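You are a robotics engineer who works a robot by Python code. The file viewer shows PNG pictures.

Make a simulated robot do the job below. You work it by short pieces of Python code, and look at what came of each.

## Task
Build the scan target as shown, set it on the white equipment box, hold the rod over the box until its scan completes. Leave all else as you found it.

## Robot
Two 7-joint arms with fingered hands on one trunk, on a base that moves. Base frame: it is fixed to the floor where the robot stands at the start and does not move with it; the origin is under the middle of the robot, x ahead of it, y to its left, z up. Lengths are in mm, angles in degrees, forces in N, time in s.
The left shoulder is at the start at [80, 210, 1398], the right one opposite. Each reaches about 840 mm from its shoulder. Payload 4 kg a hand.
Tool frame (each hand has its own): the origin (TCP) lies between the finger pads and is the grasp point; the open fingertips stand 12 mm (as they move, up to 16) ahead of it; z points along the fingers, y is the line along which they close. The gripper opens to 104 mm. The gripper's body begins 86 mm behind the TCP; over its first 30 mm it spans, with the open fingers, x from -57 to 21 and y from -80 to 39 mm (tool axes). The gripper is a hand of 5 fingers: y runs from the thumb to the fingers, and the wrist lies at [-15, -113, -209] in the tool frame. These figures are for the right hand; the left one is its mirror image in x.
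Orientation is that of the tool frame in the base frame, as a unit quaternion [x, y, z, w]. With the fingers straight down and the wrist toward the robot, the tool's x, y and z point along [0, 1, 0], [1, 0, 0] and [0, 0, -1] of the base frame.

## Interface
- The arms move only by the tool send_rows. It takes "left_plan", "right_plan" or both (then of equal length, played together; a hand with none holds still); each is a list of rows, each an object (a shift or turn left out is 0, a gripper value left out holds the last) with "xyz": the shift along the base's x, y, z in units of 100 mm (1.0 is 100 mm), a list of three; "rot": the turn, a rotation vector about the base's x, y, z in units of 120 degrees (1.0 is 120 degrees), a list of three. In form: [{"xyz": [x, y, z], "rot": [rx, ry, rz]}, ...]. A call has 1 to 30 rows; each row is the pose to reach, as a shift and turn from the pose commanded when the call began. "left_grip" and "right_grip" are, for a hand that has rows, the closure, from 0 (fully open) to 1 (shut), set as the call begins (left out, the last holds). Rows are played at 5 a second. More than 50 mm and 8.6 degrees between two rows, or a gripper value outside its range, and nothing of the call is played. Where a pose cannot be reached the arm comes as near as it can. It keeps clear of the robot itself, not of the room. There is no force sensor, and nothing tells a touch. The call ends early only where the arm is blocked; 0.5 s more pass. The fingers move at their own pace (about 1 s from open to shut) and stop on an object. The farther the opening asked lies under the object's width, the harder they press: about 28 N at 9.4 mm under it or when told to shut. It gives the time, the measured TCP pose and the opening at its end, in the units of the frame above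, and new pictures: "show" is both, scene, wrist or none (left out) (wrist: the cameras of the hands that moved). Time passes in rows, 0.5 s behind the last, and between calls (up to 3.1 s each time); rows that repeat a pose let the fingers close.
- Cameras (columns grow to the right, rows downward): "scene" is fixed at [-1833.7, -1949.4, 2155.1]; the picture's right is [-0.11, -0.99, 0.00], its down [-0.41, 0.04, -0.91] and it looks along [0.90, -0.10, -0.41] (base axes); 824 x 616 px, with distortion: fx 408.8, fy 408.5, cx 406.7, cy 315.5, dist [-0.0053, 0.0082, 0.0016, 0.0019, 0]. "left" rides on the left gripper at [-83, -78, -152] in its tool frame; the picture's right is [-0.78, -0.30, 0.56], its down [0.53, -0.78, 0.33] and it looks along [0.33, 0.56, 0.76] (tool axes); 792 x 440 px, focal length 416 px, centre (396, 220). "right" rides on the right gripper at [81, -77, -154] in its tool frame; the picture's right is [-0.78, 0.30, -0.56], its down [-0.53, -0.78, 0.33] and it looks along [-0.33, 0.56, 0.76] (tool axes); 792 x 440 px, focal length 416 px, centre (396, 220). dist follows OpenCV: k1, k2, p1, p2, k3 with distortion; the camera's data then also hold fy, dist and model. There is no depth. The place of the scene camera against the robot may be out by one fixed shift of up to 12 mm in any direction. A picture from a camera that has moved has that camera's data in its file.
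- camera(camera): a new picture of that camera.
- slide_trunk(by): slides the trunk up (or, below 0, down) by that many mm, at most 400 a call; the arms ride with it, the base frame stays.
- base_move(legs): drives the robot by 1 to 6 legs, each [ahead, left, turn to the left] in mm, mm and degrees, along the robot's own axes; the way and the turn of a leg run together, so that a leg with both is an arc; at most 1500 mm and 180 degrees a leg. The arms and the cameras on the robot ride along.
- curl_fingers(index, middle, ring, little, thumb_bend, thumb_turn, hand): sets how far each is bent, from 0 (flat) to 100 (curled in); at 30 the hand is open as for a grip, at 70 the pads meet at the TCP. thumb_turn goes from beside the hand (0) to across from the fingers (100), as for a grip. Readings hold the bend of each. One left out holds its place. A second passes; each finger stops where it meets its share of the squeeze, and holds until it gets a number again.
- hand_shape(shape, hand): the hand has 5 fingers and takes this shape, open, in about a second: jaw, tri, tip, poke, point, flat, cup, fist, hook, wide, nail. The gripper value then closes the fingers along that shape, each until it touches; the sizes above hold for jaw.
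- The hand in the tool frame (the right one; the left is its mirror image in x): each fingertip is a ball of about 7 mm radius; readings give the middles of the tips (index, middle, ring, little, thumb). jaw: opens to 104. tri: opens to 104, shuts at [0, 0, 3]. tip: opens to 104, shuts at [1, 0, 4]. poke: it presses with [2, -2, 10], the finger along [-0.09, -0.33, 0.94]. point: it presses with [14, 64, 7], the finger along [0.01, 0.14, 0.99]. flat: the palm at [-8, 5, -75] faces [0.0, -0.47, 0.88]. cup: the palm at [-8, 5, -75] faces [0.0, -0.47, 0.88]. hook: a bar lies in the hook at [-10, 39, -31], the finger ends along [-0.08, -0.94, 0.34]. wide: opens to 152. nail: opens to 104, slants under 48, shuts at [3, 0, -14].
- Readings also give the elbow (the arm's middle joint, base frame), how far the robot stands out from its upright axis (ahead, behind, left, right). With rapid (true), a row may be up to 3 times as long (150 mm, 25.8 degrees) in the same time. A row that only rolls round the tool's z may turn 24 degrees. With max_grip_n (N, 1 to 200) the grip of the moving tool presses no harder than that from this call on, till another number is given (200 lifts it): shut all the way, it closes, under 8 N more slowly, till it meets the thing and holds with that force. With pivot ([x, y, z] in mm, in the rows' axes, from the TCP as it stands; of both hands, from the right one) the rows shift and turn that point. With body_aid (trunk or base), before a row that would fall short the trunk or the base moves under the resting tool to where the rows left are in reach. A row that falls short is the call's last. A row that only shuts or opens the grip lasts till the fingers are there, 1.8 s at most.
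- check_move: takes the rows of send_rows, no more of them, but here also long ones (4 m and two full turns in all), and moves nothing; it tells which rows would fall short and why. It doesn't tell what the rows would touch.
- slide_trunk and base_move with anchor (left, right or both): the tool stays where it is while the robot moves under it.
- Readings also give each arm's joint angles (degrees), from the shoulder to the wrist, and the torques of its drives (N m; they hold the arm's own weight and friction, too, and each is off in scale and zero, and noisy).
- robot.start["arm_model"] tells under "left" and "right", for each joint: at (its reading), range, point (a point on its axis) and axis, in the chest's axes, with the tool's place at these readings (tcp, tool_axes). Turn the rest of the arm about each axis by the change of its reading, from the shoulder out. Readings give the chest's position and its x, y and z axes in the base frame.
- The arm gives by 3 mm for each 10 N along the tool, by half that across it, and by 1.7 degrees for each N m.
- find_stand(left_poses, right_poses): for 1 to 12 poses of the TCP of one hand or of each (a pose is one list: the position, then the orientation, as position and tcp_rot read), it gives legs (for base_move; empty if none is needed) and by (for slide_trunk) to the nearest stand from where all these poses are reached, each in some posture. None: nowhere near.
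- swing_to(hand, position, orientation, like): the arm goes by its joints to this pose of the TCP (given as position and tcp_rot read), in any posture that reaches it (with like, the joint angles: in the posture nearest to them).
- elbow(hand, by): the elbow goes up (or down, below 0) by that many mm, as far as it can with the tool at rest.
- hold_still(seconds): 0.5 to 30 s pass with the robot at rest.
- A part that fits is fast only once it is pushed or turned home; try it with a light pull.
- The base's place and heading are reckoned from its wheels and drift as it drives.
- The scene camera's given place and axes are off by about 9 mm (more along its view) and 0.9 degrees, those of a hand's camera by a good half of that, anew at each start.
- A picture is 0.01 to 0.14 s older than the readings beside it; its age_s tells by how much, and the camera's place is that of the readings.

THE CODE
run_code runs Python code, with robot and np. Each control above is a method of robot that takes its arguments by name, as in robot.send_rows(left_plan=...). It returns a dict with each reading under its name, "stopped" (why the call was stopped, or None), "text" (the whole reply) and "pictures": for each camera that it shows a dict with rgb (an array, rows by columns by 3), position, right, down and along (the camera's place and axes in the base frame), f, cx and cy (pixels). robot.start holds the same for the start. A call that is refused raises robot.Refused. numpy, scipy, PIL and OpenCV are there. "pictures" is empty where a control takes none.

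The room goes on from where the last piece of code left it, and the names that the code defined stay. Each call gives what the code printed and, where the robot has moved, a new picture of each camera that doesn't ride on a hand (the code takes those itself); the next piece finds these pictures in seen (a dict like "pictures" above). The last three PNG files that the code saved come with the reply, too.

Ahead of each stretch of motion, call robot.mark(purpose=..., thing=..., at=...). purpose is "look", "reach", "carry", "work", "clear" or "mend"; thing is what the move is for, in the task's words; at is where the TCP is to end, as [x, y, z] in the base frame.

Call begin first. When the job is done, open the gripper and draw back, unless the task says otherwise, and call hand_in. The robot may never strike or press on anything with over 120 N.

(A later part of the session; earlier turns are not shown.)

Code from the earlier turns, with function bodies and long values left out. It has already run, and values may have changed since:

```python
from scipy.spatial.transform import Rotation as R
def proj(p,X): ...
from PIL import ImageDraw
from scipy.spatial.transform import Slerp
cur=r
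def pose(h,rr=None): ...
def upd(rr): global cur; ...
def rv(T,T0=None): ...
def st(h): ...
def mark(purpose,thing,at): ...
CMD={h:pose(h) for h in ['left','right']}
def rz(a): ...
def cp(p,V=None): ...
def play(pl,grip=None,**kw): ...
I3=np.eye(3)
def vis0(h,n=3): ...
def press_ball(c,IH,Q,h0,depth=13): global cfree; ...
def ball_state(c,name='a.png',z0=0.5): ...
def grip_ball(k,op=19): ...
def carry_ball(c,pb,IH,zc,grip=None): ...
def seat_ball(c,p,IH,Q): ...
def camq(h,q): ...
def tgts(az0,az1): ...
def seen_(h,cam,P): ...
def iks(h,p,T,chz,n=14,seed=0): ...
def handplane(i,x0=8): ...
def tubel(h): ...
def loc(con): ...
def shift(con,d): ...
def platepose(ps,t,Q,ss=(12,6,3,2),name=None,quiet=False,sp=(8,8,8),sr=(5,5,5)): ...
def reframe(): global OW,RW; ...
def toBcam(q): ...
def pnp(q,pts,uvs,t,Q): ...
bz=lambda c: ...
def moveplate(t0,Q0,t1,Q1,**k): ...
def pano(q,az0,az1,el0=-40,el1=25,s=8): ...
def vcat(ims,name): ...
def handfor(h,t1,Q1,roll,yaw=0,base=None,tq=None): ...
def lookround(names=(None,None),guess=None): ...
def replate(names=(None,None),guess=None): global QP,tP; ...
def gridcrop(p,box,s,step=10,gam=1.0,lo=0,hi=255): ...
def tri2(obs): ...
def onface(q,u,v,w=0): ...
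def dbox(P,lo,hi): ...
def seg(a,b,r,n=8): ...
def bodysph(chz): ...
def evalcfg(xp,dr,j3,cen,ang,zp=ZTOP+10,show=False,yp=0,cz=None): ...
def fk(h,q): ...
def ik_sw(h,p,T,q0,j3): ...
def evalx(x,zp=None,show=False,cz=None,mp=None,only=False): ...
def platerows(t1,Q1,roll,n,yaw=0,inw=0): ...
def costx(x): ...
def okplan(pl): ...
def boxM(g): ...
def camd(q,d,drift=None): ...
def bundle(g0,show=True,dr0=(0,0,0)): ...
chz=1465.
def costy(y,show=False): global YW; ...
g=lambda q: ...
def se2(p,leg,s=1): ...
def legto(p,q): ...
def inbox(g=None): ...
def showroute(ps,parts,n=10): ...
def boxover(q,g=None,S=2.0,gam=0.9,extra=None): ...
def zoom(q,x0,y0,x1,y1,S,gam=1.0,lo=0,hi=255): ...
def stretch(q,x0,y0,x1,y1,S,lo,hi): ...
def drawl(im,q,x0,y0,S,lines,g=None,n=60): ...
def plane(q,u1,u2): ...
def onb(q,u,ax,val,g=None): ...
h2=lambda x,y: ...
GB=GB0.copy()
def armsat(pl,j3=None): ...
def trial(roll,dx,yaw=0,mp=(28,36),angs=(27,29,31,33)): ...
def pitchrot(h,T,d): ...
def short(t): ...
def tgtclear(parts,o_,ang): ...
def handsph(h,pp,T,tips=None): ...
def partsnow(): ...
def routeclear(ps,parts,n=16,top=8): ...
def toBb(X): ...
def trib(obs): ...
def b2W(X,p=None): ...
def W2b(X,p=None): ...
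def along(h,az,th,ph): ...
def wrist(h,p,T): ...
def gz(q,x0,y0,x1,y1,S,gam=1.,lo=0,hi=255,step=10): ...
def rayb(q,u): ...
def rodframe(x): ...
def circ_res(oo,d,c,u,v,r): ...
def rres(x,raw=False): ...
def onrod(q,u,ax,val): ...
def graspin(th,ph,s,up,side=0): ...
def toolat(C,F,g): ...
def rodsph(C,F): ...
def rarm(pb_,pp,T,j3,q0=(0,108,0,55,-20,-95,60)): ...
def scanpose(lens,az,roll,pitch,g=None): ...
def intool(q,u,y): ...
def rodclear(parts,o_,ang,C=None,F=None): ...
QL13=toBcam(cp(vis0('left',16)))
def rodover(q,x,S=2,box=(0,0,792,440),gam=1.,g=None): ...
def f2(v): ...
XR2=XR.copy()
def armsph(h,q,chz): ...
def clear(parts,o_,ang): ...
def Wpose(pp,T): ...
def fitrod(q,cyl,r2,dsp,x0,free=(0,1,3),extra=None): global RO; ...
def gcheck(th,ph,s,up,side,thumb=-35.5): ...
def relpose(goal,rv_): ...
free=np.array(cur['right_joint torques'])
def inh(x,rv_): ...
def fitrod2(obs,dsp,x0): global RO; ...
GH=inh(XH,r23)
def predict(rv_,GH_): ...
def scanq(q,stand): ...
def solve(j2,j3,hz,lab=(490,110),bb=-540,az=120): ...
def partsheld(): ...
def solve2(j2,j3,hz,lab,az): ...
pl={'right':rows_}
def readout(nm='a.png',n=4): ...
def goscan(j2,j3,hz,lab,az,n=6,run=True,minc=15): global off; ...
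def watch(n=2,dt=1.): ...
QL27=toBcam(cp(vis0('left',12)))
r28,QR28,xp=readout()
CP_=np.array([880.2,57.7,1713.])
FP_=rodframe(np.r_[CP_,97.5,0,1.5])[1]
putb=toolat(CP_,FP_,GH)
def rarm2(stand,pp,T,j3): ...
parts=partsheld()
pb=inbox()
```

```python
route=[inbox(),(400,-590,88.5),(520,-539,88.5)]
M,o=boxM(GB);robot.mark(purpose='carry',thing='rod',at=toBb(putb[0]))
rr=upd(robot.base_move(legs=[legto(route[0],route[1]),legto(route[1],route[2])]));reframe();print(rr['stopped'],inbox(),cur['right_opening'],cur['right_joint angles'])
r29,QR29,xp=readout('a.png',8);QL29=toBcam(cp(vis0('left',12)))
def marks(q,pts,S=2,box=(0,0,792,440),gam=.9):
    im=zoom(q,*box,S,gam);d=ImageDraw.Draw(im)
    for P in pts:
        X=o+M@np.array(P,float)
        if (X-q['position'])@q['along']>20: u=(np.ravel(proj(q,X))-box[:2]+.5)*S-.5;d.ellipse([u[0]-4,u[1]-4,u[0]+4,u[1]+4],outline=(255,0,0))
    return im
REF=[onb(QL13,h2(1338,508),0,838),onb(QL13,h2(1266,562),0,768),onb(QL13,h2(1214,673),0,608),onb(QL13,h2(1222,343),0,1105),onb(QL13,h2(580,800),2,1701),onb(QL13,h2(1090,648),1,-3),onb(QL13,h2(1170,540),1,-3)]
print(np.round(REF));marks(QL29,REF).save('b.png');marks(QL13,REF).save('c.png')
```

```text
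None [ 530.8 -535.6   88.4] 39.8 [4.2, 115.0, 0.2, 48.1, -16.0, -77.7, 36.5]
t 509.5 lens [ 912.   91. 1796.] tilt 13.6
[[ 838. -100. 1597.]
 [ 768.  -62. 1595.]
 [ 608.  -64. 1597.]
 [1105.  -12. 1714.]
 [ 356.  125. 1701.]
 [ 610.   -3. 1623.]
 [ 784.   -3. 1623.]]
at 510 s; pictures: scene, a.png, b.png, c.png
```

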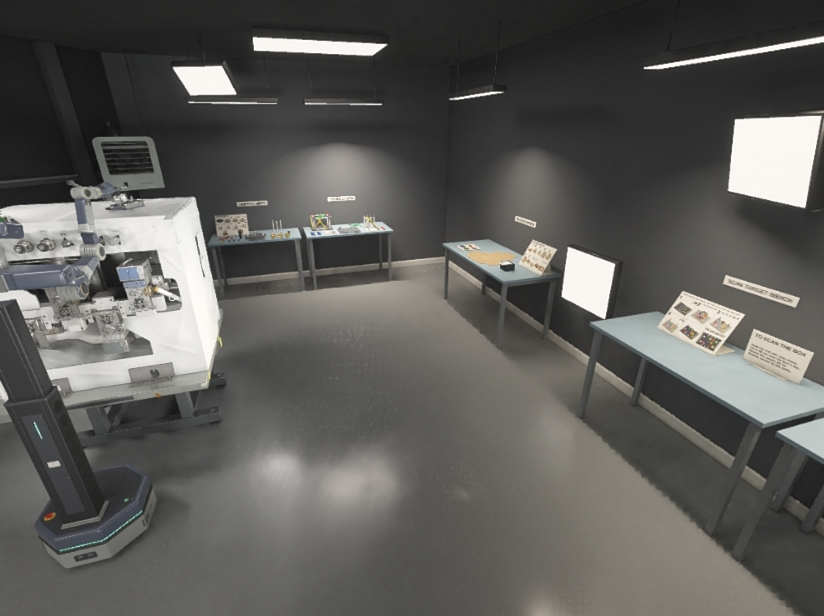

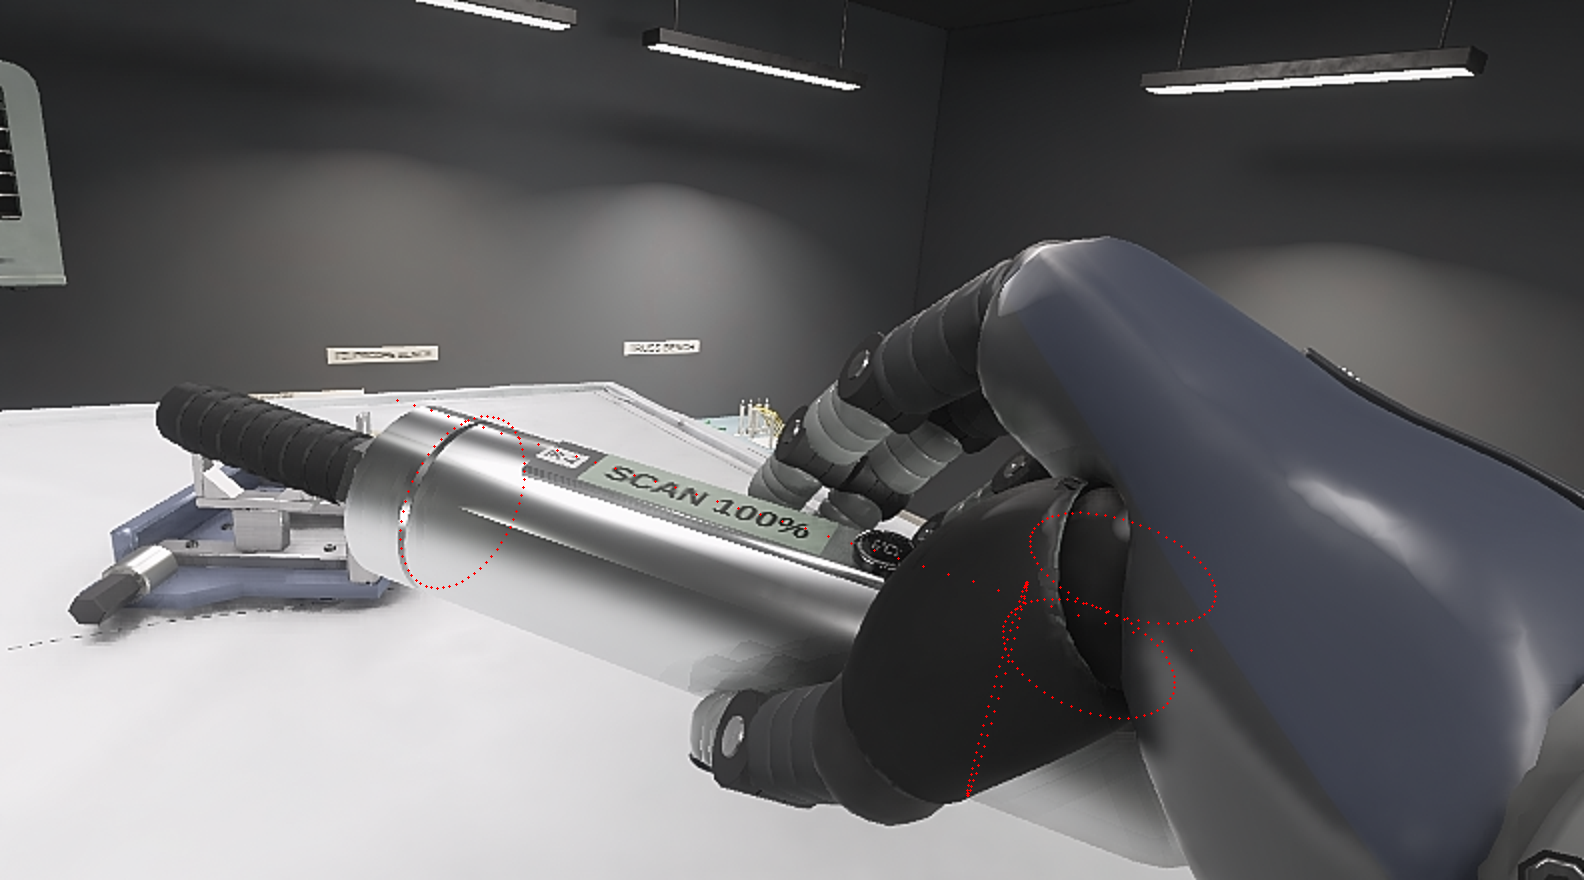

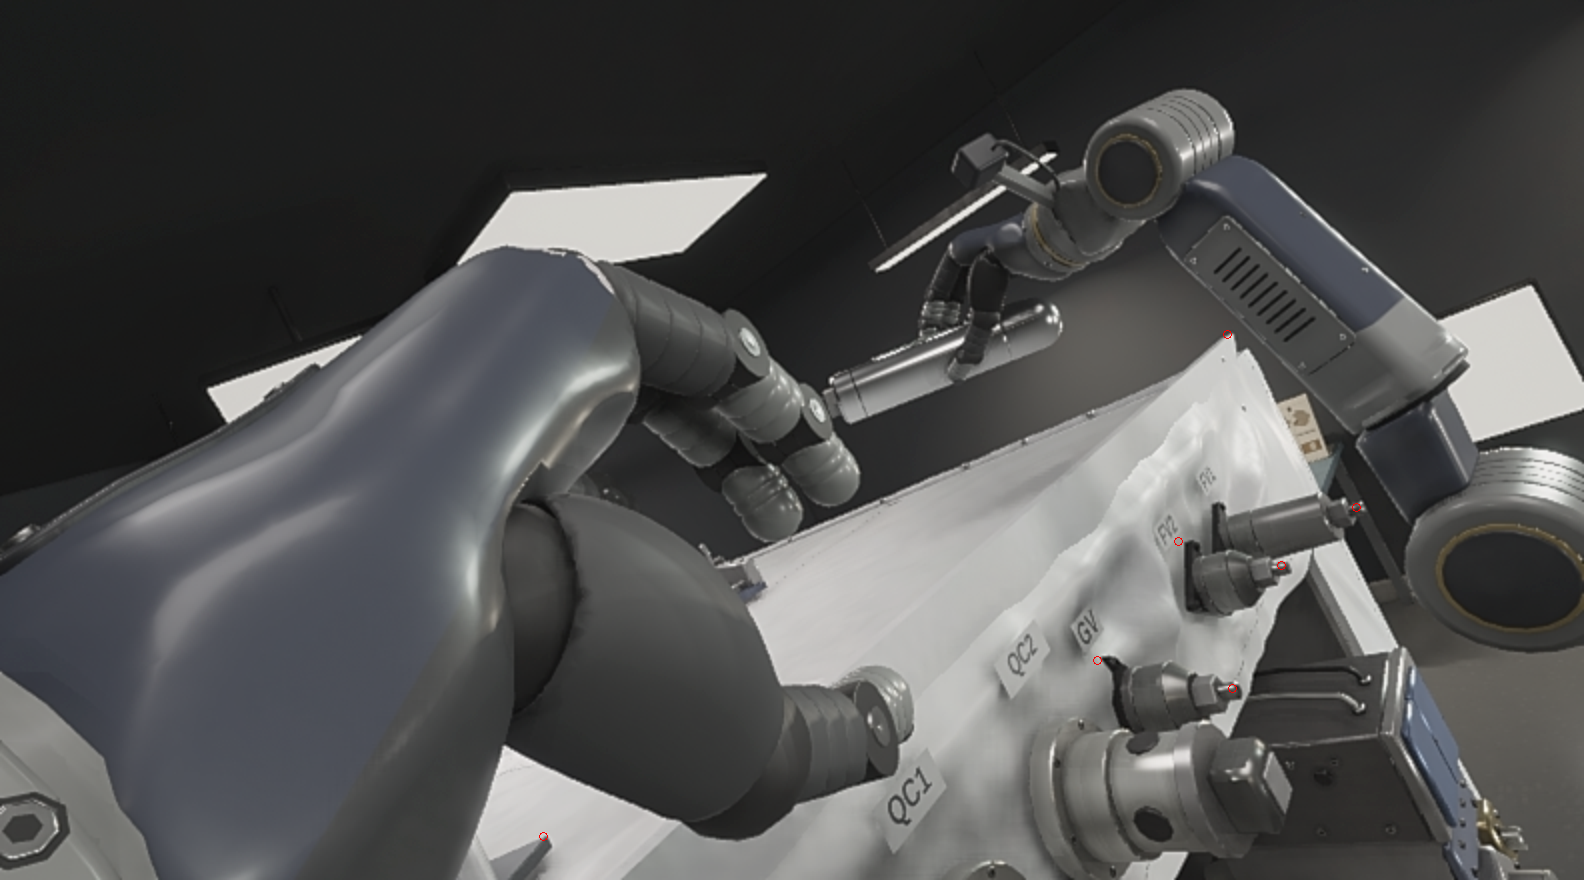

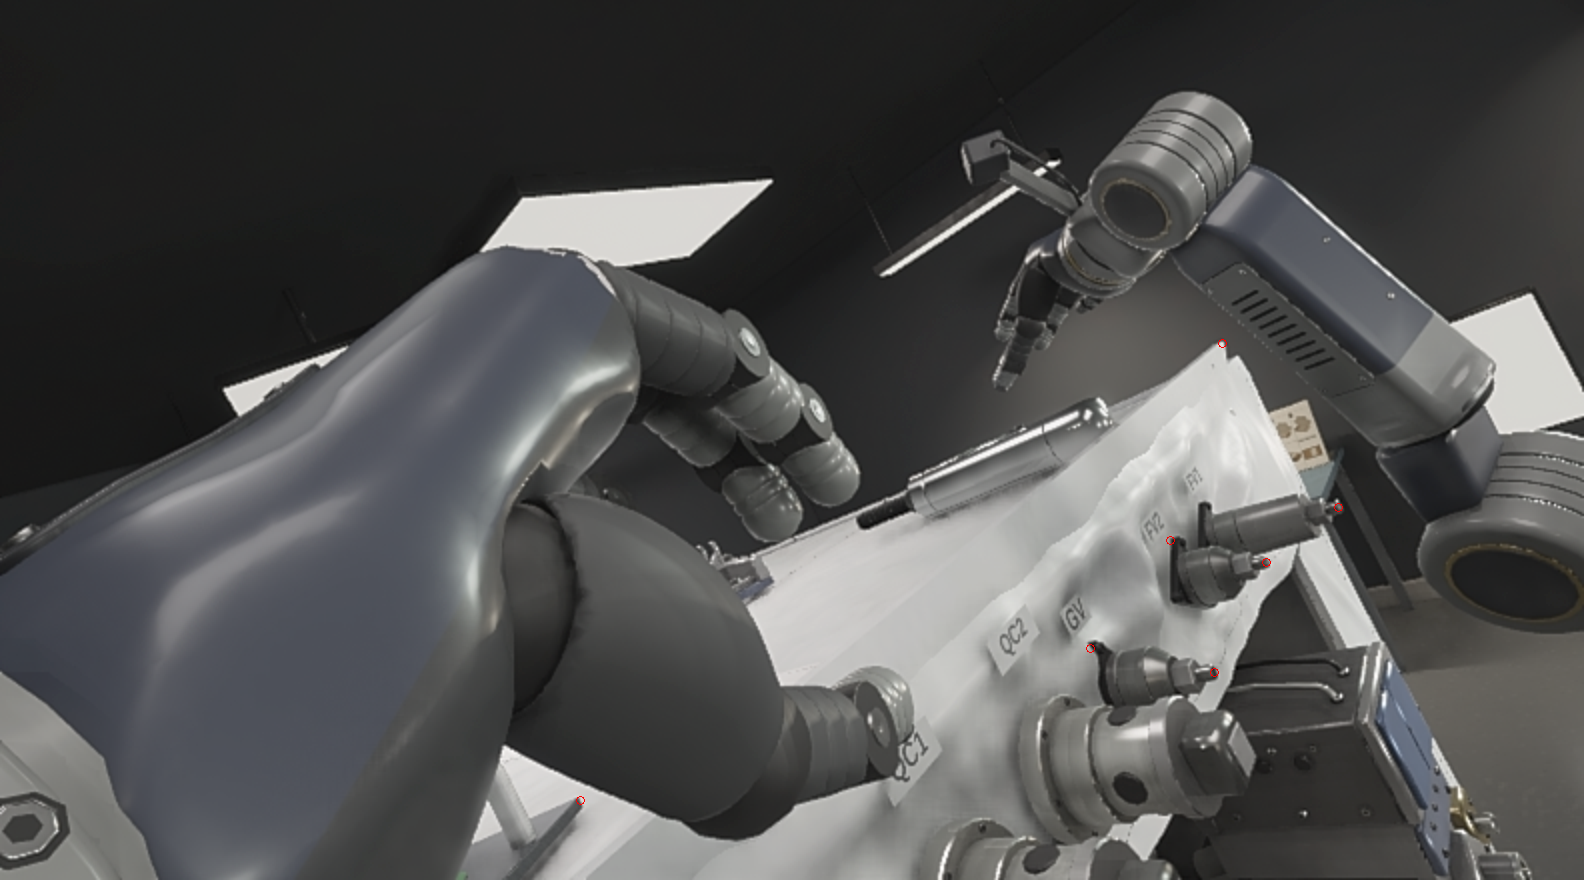

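```python
pb=inbox();CP_=np.array([880.,54.5,1713.]);FP_=rodframe(np.r_[CP_,97.3,0,1.5])[1];putb=toolat(CP_,FP_,GH)
off=pose('right')[0]-(fk('right',cur['right_joint angles'])[0]+[0,0,chz])
pS,TS=relpose(Wpose(putb[0]+[0,0,9],putb[1]),r29)
p0_,T0_=CMD['right'];w0=wrist('right',p0_,T0_);w1=wrist('right',pS,TS);sl=Slerp([0,1],R.from_matrix([T0_,TS]));rows_=[]
for s in (.05,.16,.29,.42,.55,.68,.79,.88,.95,1.):
    T=sl(s).as_matrix();w=w0+(w1-w0)*s;pp=w-wrist('right',np.zeros(3),T);rows_.append((pp,T))
    q,e,m=ik_sw('right',pp-off-[0,0,chz],T,cur['right_joint angles'],-10*s);L,tl,az_,c,_,_=scanq(q,np.r_[pb[:2]+(rz(pb[2])@off)[:2]+[0,5],pb[2]])
    print(q[:4].round(),L.round(),[(k,round(v)) for k,v in sorted(c.items(),key=lambda a:a[1])[:5]])
    assert min(v for k,v in c.items() if k[:3] not in('rod','rfi','rha'))>14
pl={'right':rows_};okplan(pl)
mark('carry','rod',Wpose(*putb)[0]);rr=play(pl);st('right');free=np.array(cur['right_joint torques']);print(free)
r30,QR30,xp=readout('a.png',8);print(xp[:6].round(1));QL30=toBcam(cp(vis0('left',12)));rodover(QL30,xp,4,(440,40,792,340),.8).save('b.png')
```

```text
[  4. 115.  -0.  47.] [ 913.   97. 1796.] [('relbow/FV1', 25), ('rfore/FV1', 46), ('rupper/FV1', 47), ('relbow/FV2', 51), ('rfore/FV2', 62)]
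[  4. 115.  -2.  47.] [ 915.   96. 1785.] [('relbow/FV1', 25), ('rfore/FV1', 45), ('rupper/FV1', 47), ('relbow/FV2', 51), ('rfore/FV2', 60)]
[  3. 114.  -3.  46.] [ 917.   95. 1772.] [('relbow/FV1', 25), ('rfore/FV1', 45), ('rupper/FV1', 48), ('relbow/FV2', 50), ('rfore/FV2', 57)]
[  3. 113.  -4.  45.] [ 919.   92. 1759.] [('relbow/FV1', 26), ('rfore/FV1', 45), ('rupper/FV1', 49), ('relbow/FV2', 50), ('rod/prong', 51)]
[  3. 113.  -6.  44.] [ 919.   90. 1746.] [('relbow/FV1', 26), ('rfore/FV1', 45), ('rod/prong', 46), ('relbow/FV2', 50), ('rupper/FV1', 50)]
[  2. 112.  -7.  43.] [ 919.   86. 1733.] [('relbow/FV1', 27), ('rod/box', 40), ('rod/prong', 42), ('rod/lip', 45), ('rfore/FV1', 46)]
[  2. 112.  -8.  42.] [ 918.   83. 1723.] [('relbow/FV1', 28), ('rod/box', 30), ('rfing/box', 36), ('rod/lip', 38), ('rod/prong', 40)]
[  2. 112.  -9.  41.] [ 916.   80. 1714.] [('rod/box', 21), ('rfing/box', 28), ('relbow/FV1', 29), ('rod/lip', 34), ('rhand/box', 38)]
[  1. 112. -10.  40.] [ 915.   78. 1707.] [('rod/box', 14), ('rfing/box', 21), ('relbow/FV1', 29), ('rod/lip', 30), ('rhand/box', 31)]
[  1. 112. -10.  40.] [ 914.   76. 1703.] [('rod/box', 10), ('rfing/box', 17), ('rhand/box', 26), ('rod/lip', 28), ('relbow/FV1', 30)]
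right hand would fall short: row 1 (row 1: the arm would meet the robot's body; short by 5.0 mm and 1.0 degrees; another posture of the arm reaches the last pose; with body_aid the robot looks for a place from which the rows are in reach)
right fingertips at the last pose, as now bent (base frame): [[823.0, -605.0, 1743.0], [811.0, -614.0, 1731.0], [794.0, -619.0, 1719.0], [773.0, -678.0, 1763.0], [798.0, -563.0, 1716.0]]
Traceback (most recent call last):
  File "code230", line 10, in <module>
    pl={'right':rows_};okplan(pl)
                       ~~~~~~^^^^
  File "code149", line 4, in okplan
    if not t.startswith('every row is in reach'): print(t);raise RuntimeError('short')
                                                           ^^^^^^^^^^^^^^^^^^^^^^^^^^^
RuntimeError: short
at 510 s; pictures: scene
```

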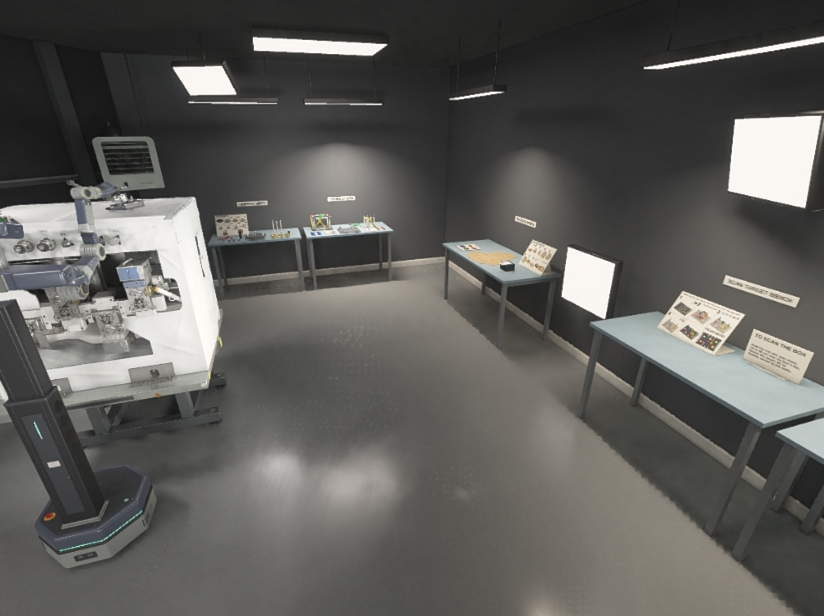

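```python
rows_=[]
for s in (.06,.17,.3,.43,.56,.68,.79,.88,.95,1.):
    T=sl(s).as_matrix();w=w0+(w1-w0)*np.array([s**1.4,s,s**.7]);pp=w-wrist('right',np.zeros(3),T);rows_.append((pp,T))
    q,e,m=ik_sw('right',pp-off-[0,0,chz],T,cur['right_joint angles'],-6*s);L,tl,az_,c,_,_=scanq(q,np.r_[pb[:2]+(rz(pb[2])@off)[:2]+[0,5],pb[2]])
    print(q[:4].round(),L.round(),[(k,round(v)) for k,v in sorted(c.items(),key=lambda a:a[1])[:4]])
    assert min(v for k,v in c.items() if k[:3] not in('rod','rfi','rha'))>14
pl={'right':rows_};okplan(pl)
mark('carry','rod',Wpose(*putb)[0]);rr=play(pl);st('right');free=np.array(cur['right_joint torques']);print(free)
r30,QR30,xp=readout('a.png',8);print(xp[:6].round(1));QL30=toBcam(cp(vis0('left',12)));rodover(QL30,xp,4,(440,40,792,340),.8).save('b.png')
```

```text
[  4. 114.  -0.  49.] [ 913.   94. 1792.] [('relbow/FV1', 25), ('rfore/FV1', 45), ('rupper/FV1', 47), ('relbow/FV2', 50)]
[  3. 113.  -1.  50.] [ 915.   90. 1779.] [('relbow/FV1', 26), ('rfore/FV1', 45), ('rupper/FV1', 49), ('relbow/FV2', 50)]
[  3. 112.  -2.  49.] [ 917.   87. 1766.] [('relbow/FV1', 27), ('rfore/FV1', 45), ('relbow/FV2', 50), ('rupper/FV1', 51)]
[  2. 112.  -3.  49.] [ 918.   84. 1753.] [('relbow/FV1', 29), ('rfore/FV1', 47), ('relbow/FV2', 50), ('rod/lip', 52)]
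[  2. 111.  -3.  48.] [ 919.   82. 1741.] [('relbow/FV1', 30), ('rod/lip', 44), ('rod/box', 47), ('rfore/FV1', 48)]
[  1. 111.  -4.  46.] [ 918.   80. 1730.] [('relbow/FV1', 32), ('rod/box', 37), ('rod/lip', 37), ('rfing/box', 42)]
[  0. 111.  -5.  44.] [ 917.   79. 1720.] [('rod/box', 27), ('relbow/FV1', 33), ('rod/lip', 33), ('rfing/box', 33)]
[ -0. 111.  -5.  42.] [ 916.   78. 1713.] [('rod/box', 20), ('rfing/box', 26), ('rod/lip', 30), ('relbow/FV1', 34)]
[ -0. 111.  -6.  41.] [ 915.   77. 1707.] [('rod/box', 14), ('rfing/box', 21), ('rod/lip', 29), ('rhand/box', 31)]
[ -1. 112.  -6.  40.] [ 914.   76. 1703.] [('rod/box', 10), ('rfing/box', 17), ('rhand/box', 27), ('rod/lip', 28)]
right tcp [ 676.4 -314.2 1733.7] rot [ 14.7 -43.9 -63.3] open 39.8 q [1.0, 111.6, -9.0, 39.8, -34.4, -90.8, 59.0] t 512.6
[ 1.  17.5  0.3  4.4 -0.6  1.9  0.2]
t 512.6 lens [ 904.   70. 1703.] tilt 0.9
[ 868.8   54.8 1726.5   97.5    0.     0.9]
at 513 s; pictures: scene, a.png, b.png
```

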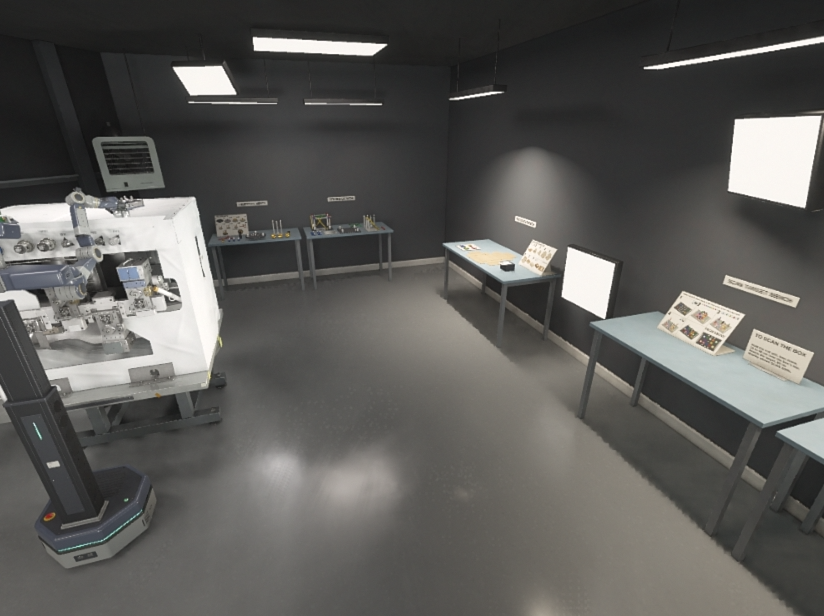

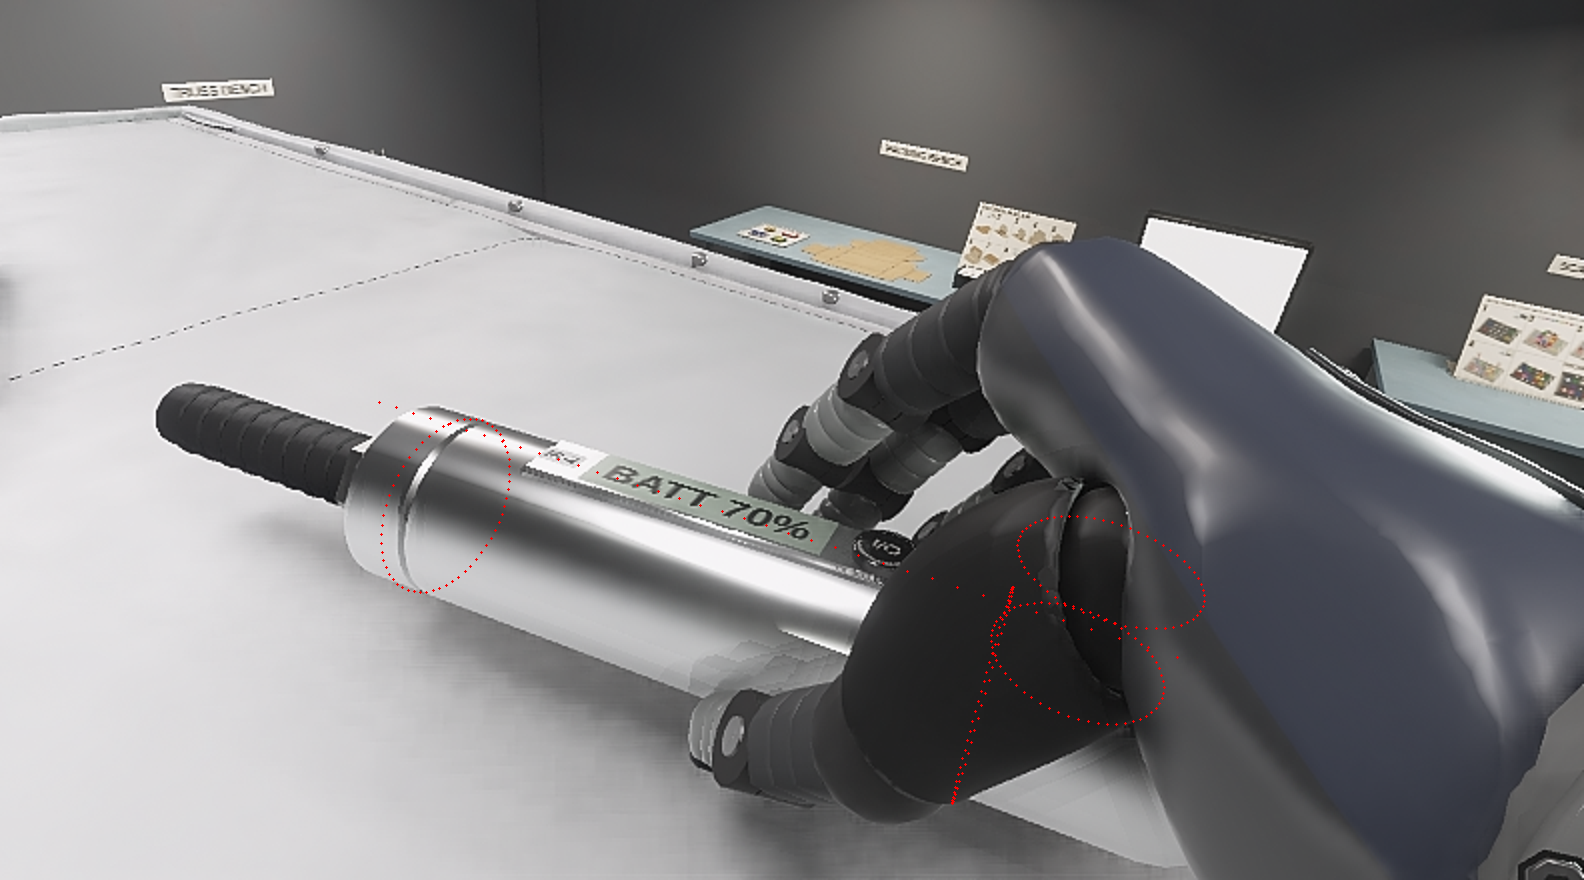

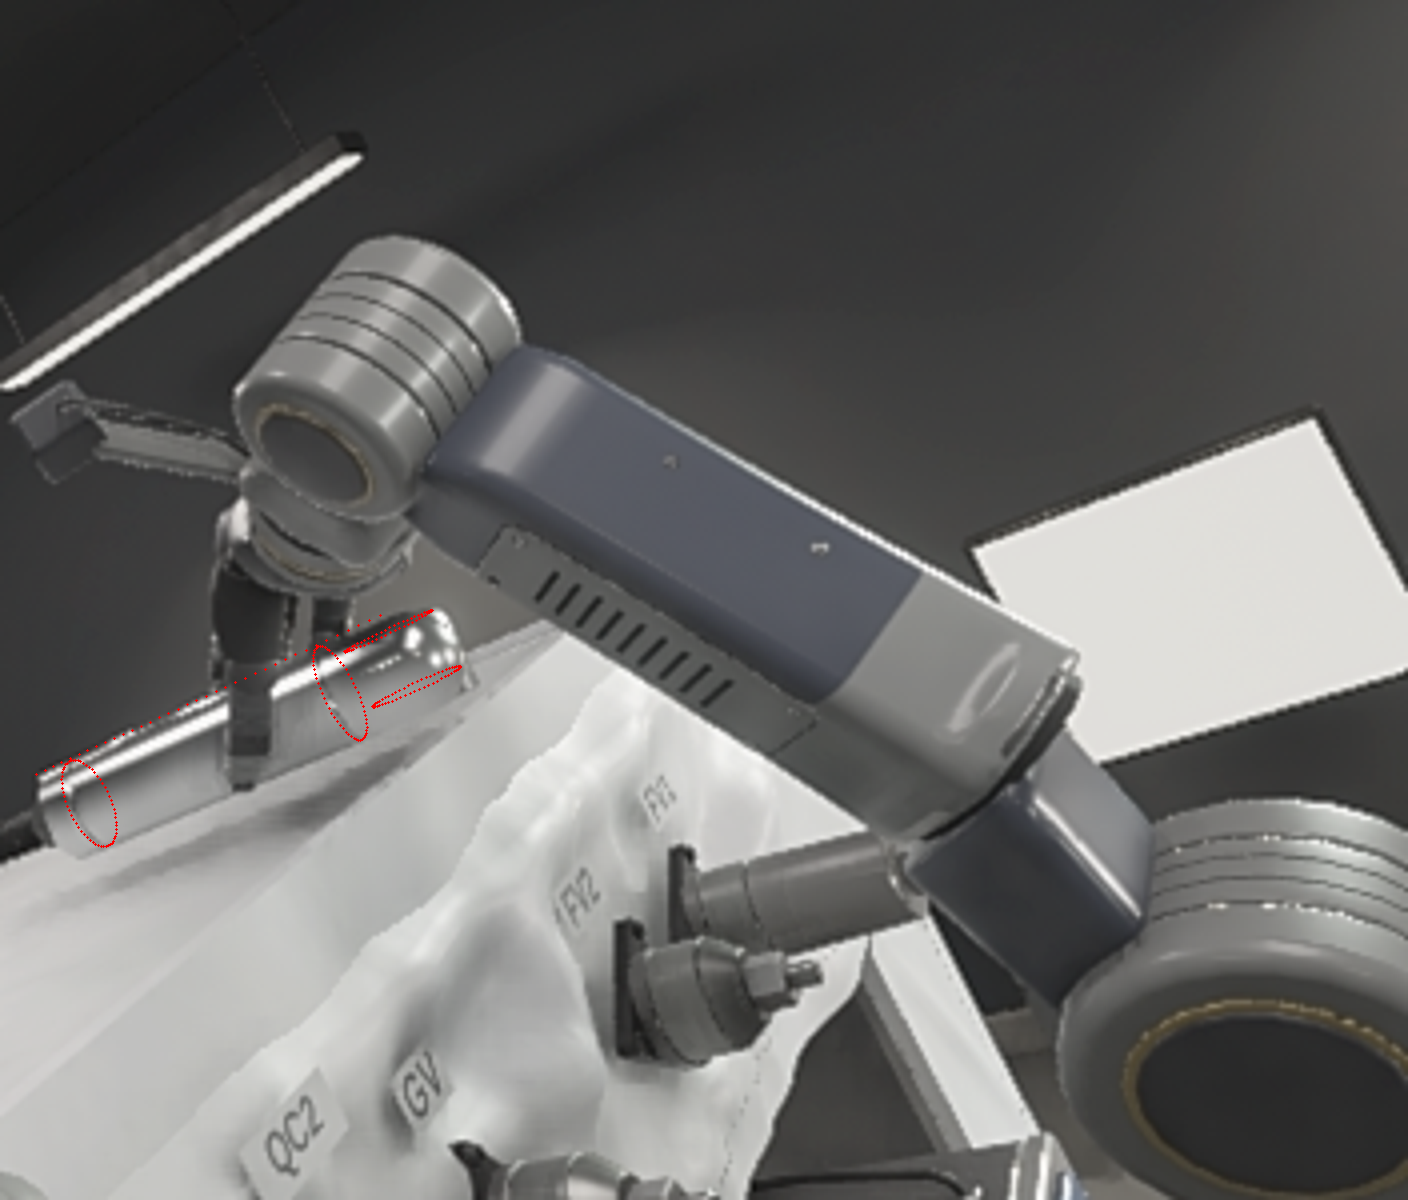

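```python
pS,TS=relpose(Wpose(putb[0]+[0,0,-1.5],putb[1]),r30);p0_,T0_=CMD['right'];d_=pS-p0_;print(d_,rv(TS,T0_))
pl={'right':[(p0_+d_*np.array([min(1,s*1.6),min(1,s*1.6),s]),TS) for s in (.25,.55,.8,.93,1.)]};okplan(pl)
mark('carry','rod',pS);rr=play(pl);st('right');print(np.array(cur['right_joint torques'])-free,cur['right_fingertips'])
r31=vis0('right',8);QR31=toBcam(cp(r31));tb,Tb=W2b(r31['vt']),rz(inbox()[2])@r31['vT'];Fh=Tb@GH[1].T;print((tb-Fh@GH[0]).round(1),rv(Fh,I3))
QL31=toBcam(cp(vis0('left',12)));x_=XR2.copy();x_[1]-=4;rodover(QR31,x_).save('a.png');rodover(QL31,x_,8,(410,160,590,300),.8).save('b.png')
```

```text
[  0.  -11.5 -15. ] [ 0.5  0.1 -0.2]
right tcp [ 676.2 -325.8 1719.2] rot [ 14.3 -43.4 -64. ] open 40.0 q [2.4, 108.8, -8.4, 43.2, -34.2, -91.4, 58.3] t 514.1
[-0.7 -2.2 -0.2 -1.6  0.4 -1.   0. ] [[7.7, 20.6, 5.8], [-9.9, 20.3, 6.8], [-33.0, 12.5, 5.1], [-52.5, 76.0, -36.0], [-2.2, -33.6, 5.3]]
[ 877.4   53.1 1714.2] [ 0.8  1.5 97.1]
at 514 s; pictures: scene, a.png, b.png
```

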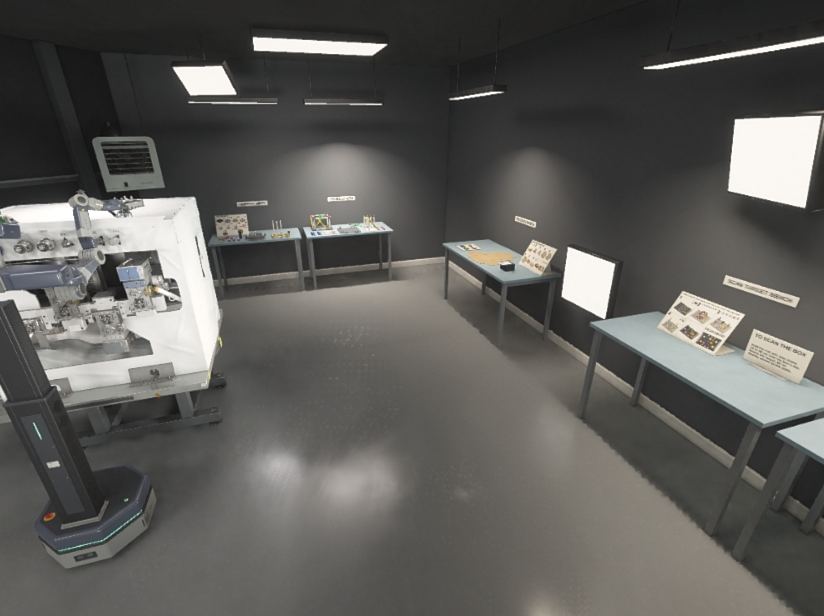

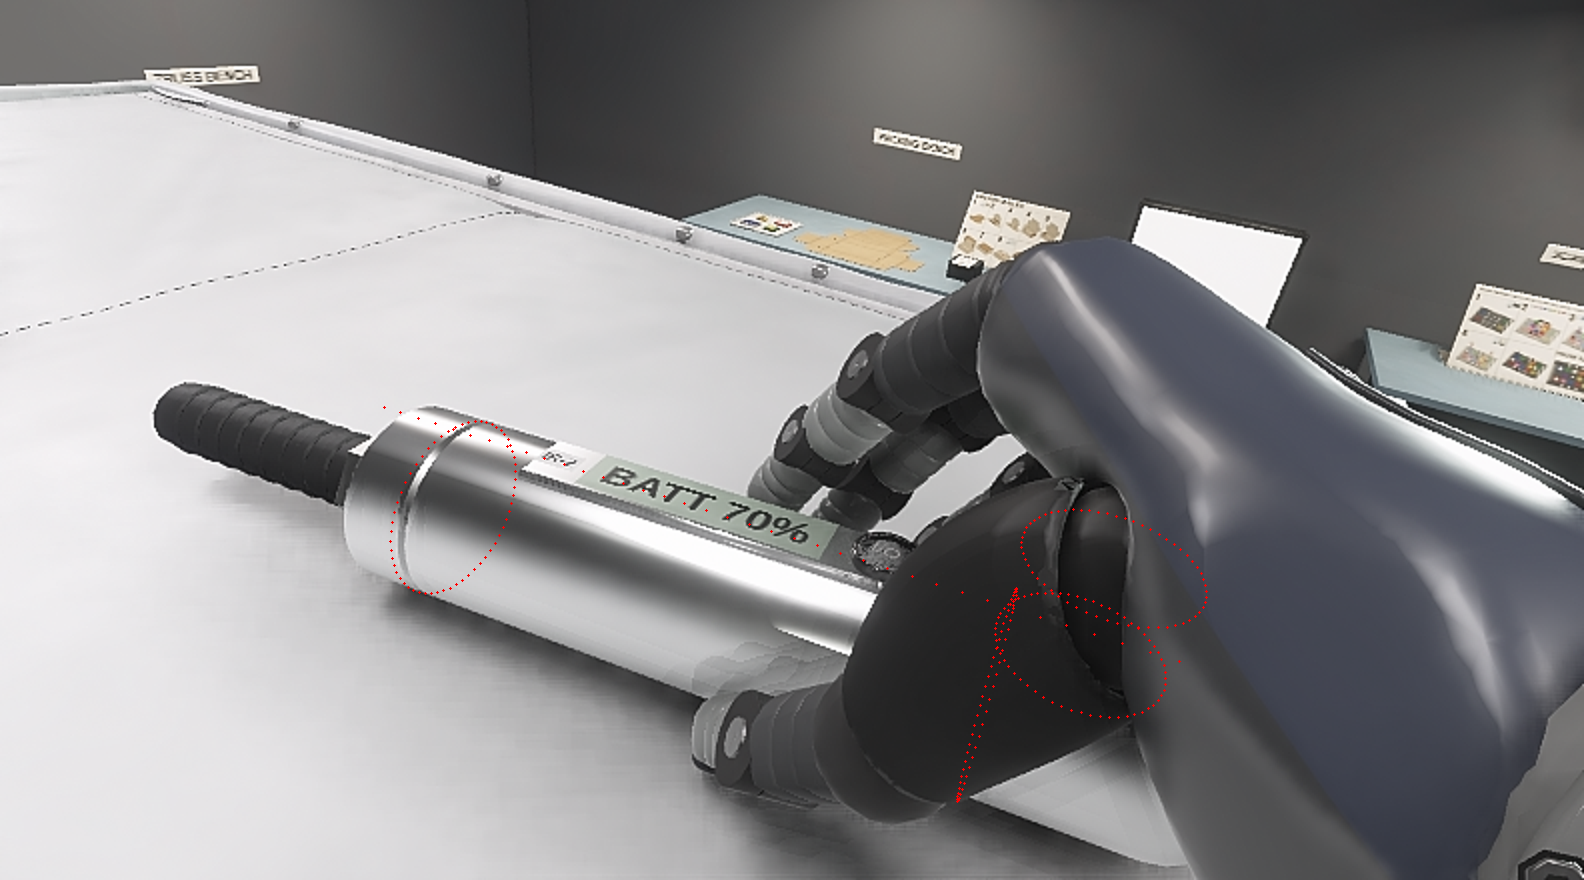

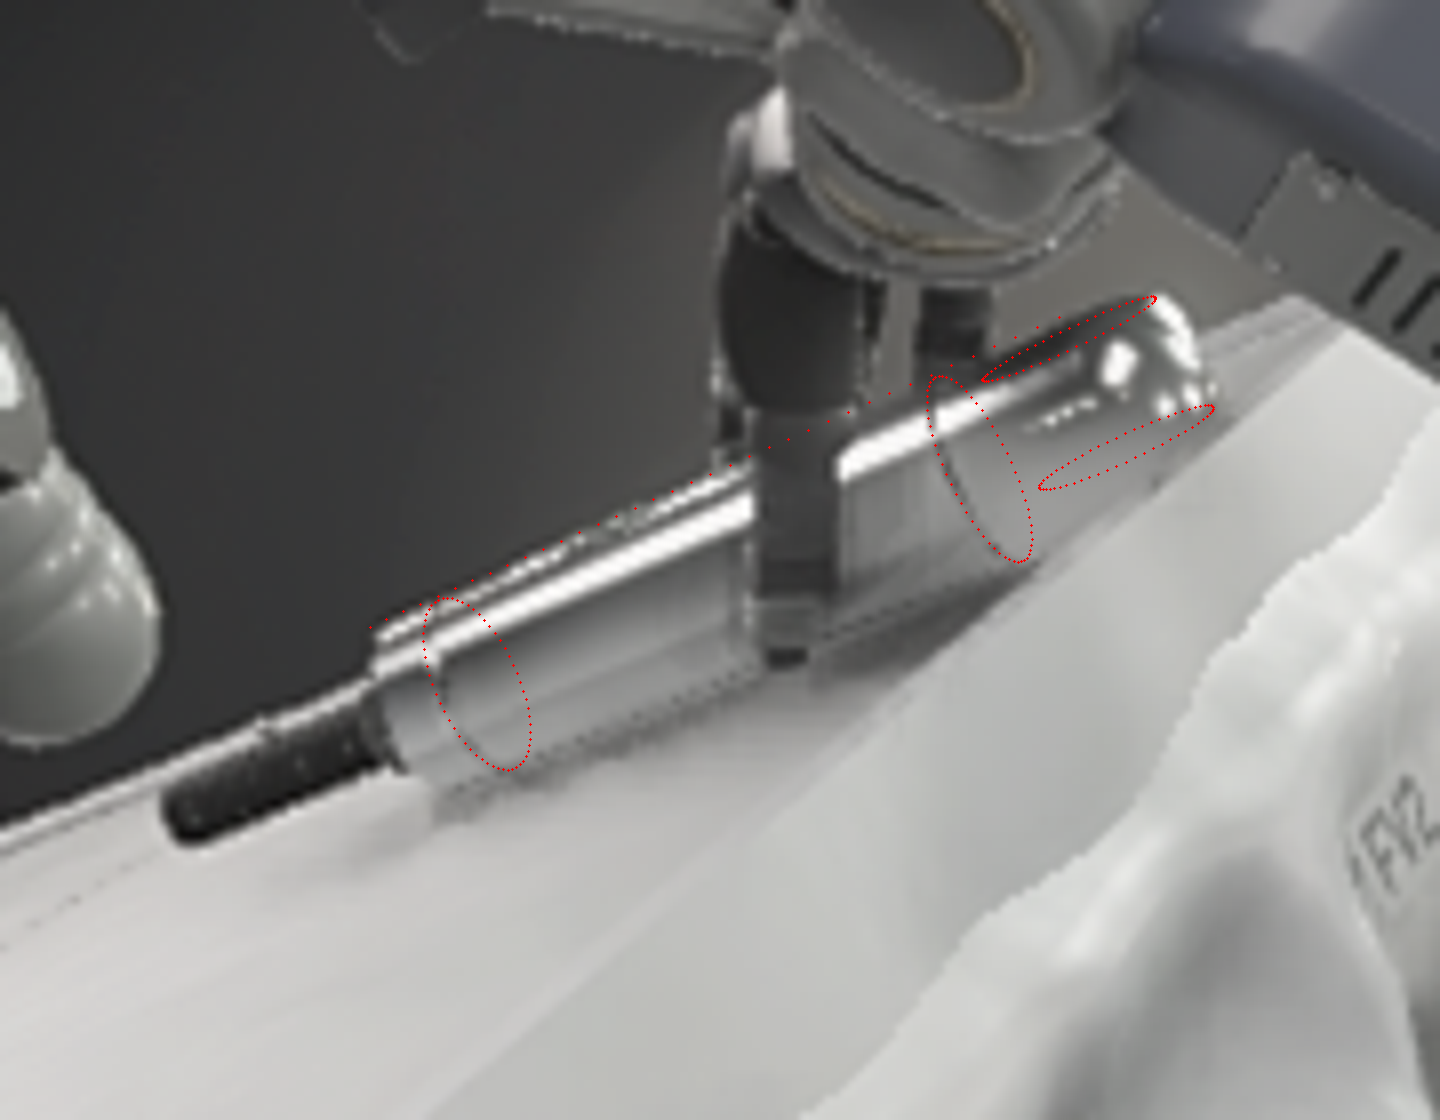

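```python
M,o=boxM(GB);robot.mark(purpose='clear',thing='rod',at=toBb(tb+[-30,-60,75]))
rr=upd(robot.curl_fingers(hand='right',index=43,middle=43,ring=44,thumb_bend=48))
print(cur['right_opening'],cur['right_bend'],cur['right_fingertips'],np.array(cur['right_joint torques'])-free)
r32=vis0('right',10);QR32=toBcam(cp(r32));QL32=toBcam(cp(vis0('left',10)))
tb,Tb=W2b(r32['vt']),rz(inbox()[2])@r32['vT'];Cn=np.array([879,52.,1712.2]);Fn=rz(97.2)
tp=[((tb+Tb@np.array(t)-Cn)@Fn) for t in cur['right_fingertips']];print([(t.round(1).tolist(),round(np.hypot(*t[1:]),1)) for t in tp])
rodover(QR32,x_).save('a.png');rodover(QL32,x_,8,(410,160,590,300),.8).save('b.png')
```

```text
72.3 [43.0, 43.0, 45.0, 0.0, 40.0, 99.0] [[7.0, 39.9, 6.5], [-11.2, 39.9, 7.5], [-35.2, 36.6, 4.9], [-52.5, 76.0, -36.0], [-2.0, -47.5, 2.3]] [-0.3 -5.7  0.3 -3.1  0.3 -2.2 -0.5]
[([94.4, -36.3, 26.1], np.float64(44.7)), ([81.0, -42.4, 15.3], np.float64(45.1)), ([60.6, -46.4, 2.6], np.float64(46.5)), ([24.7, -76.6, 39.0], np.float64(86.0)), ([77.5, 41.2, -12.0], np.float64(42.9))]
at 515 s; pictures: scene, a.png, b.png
```

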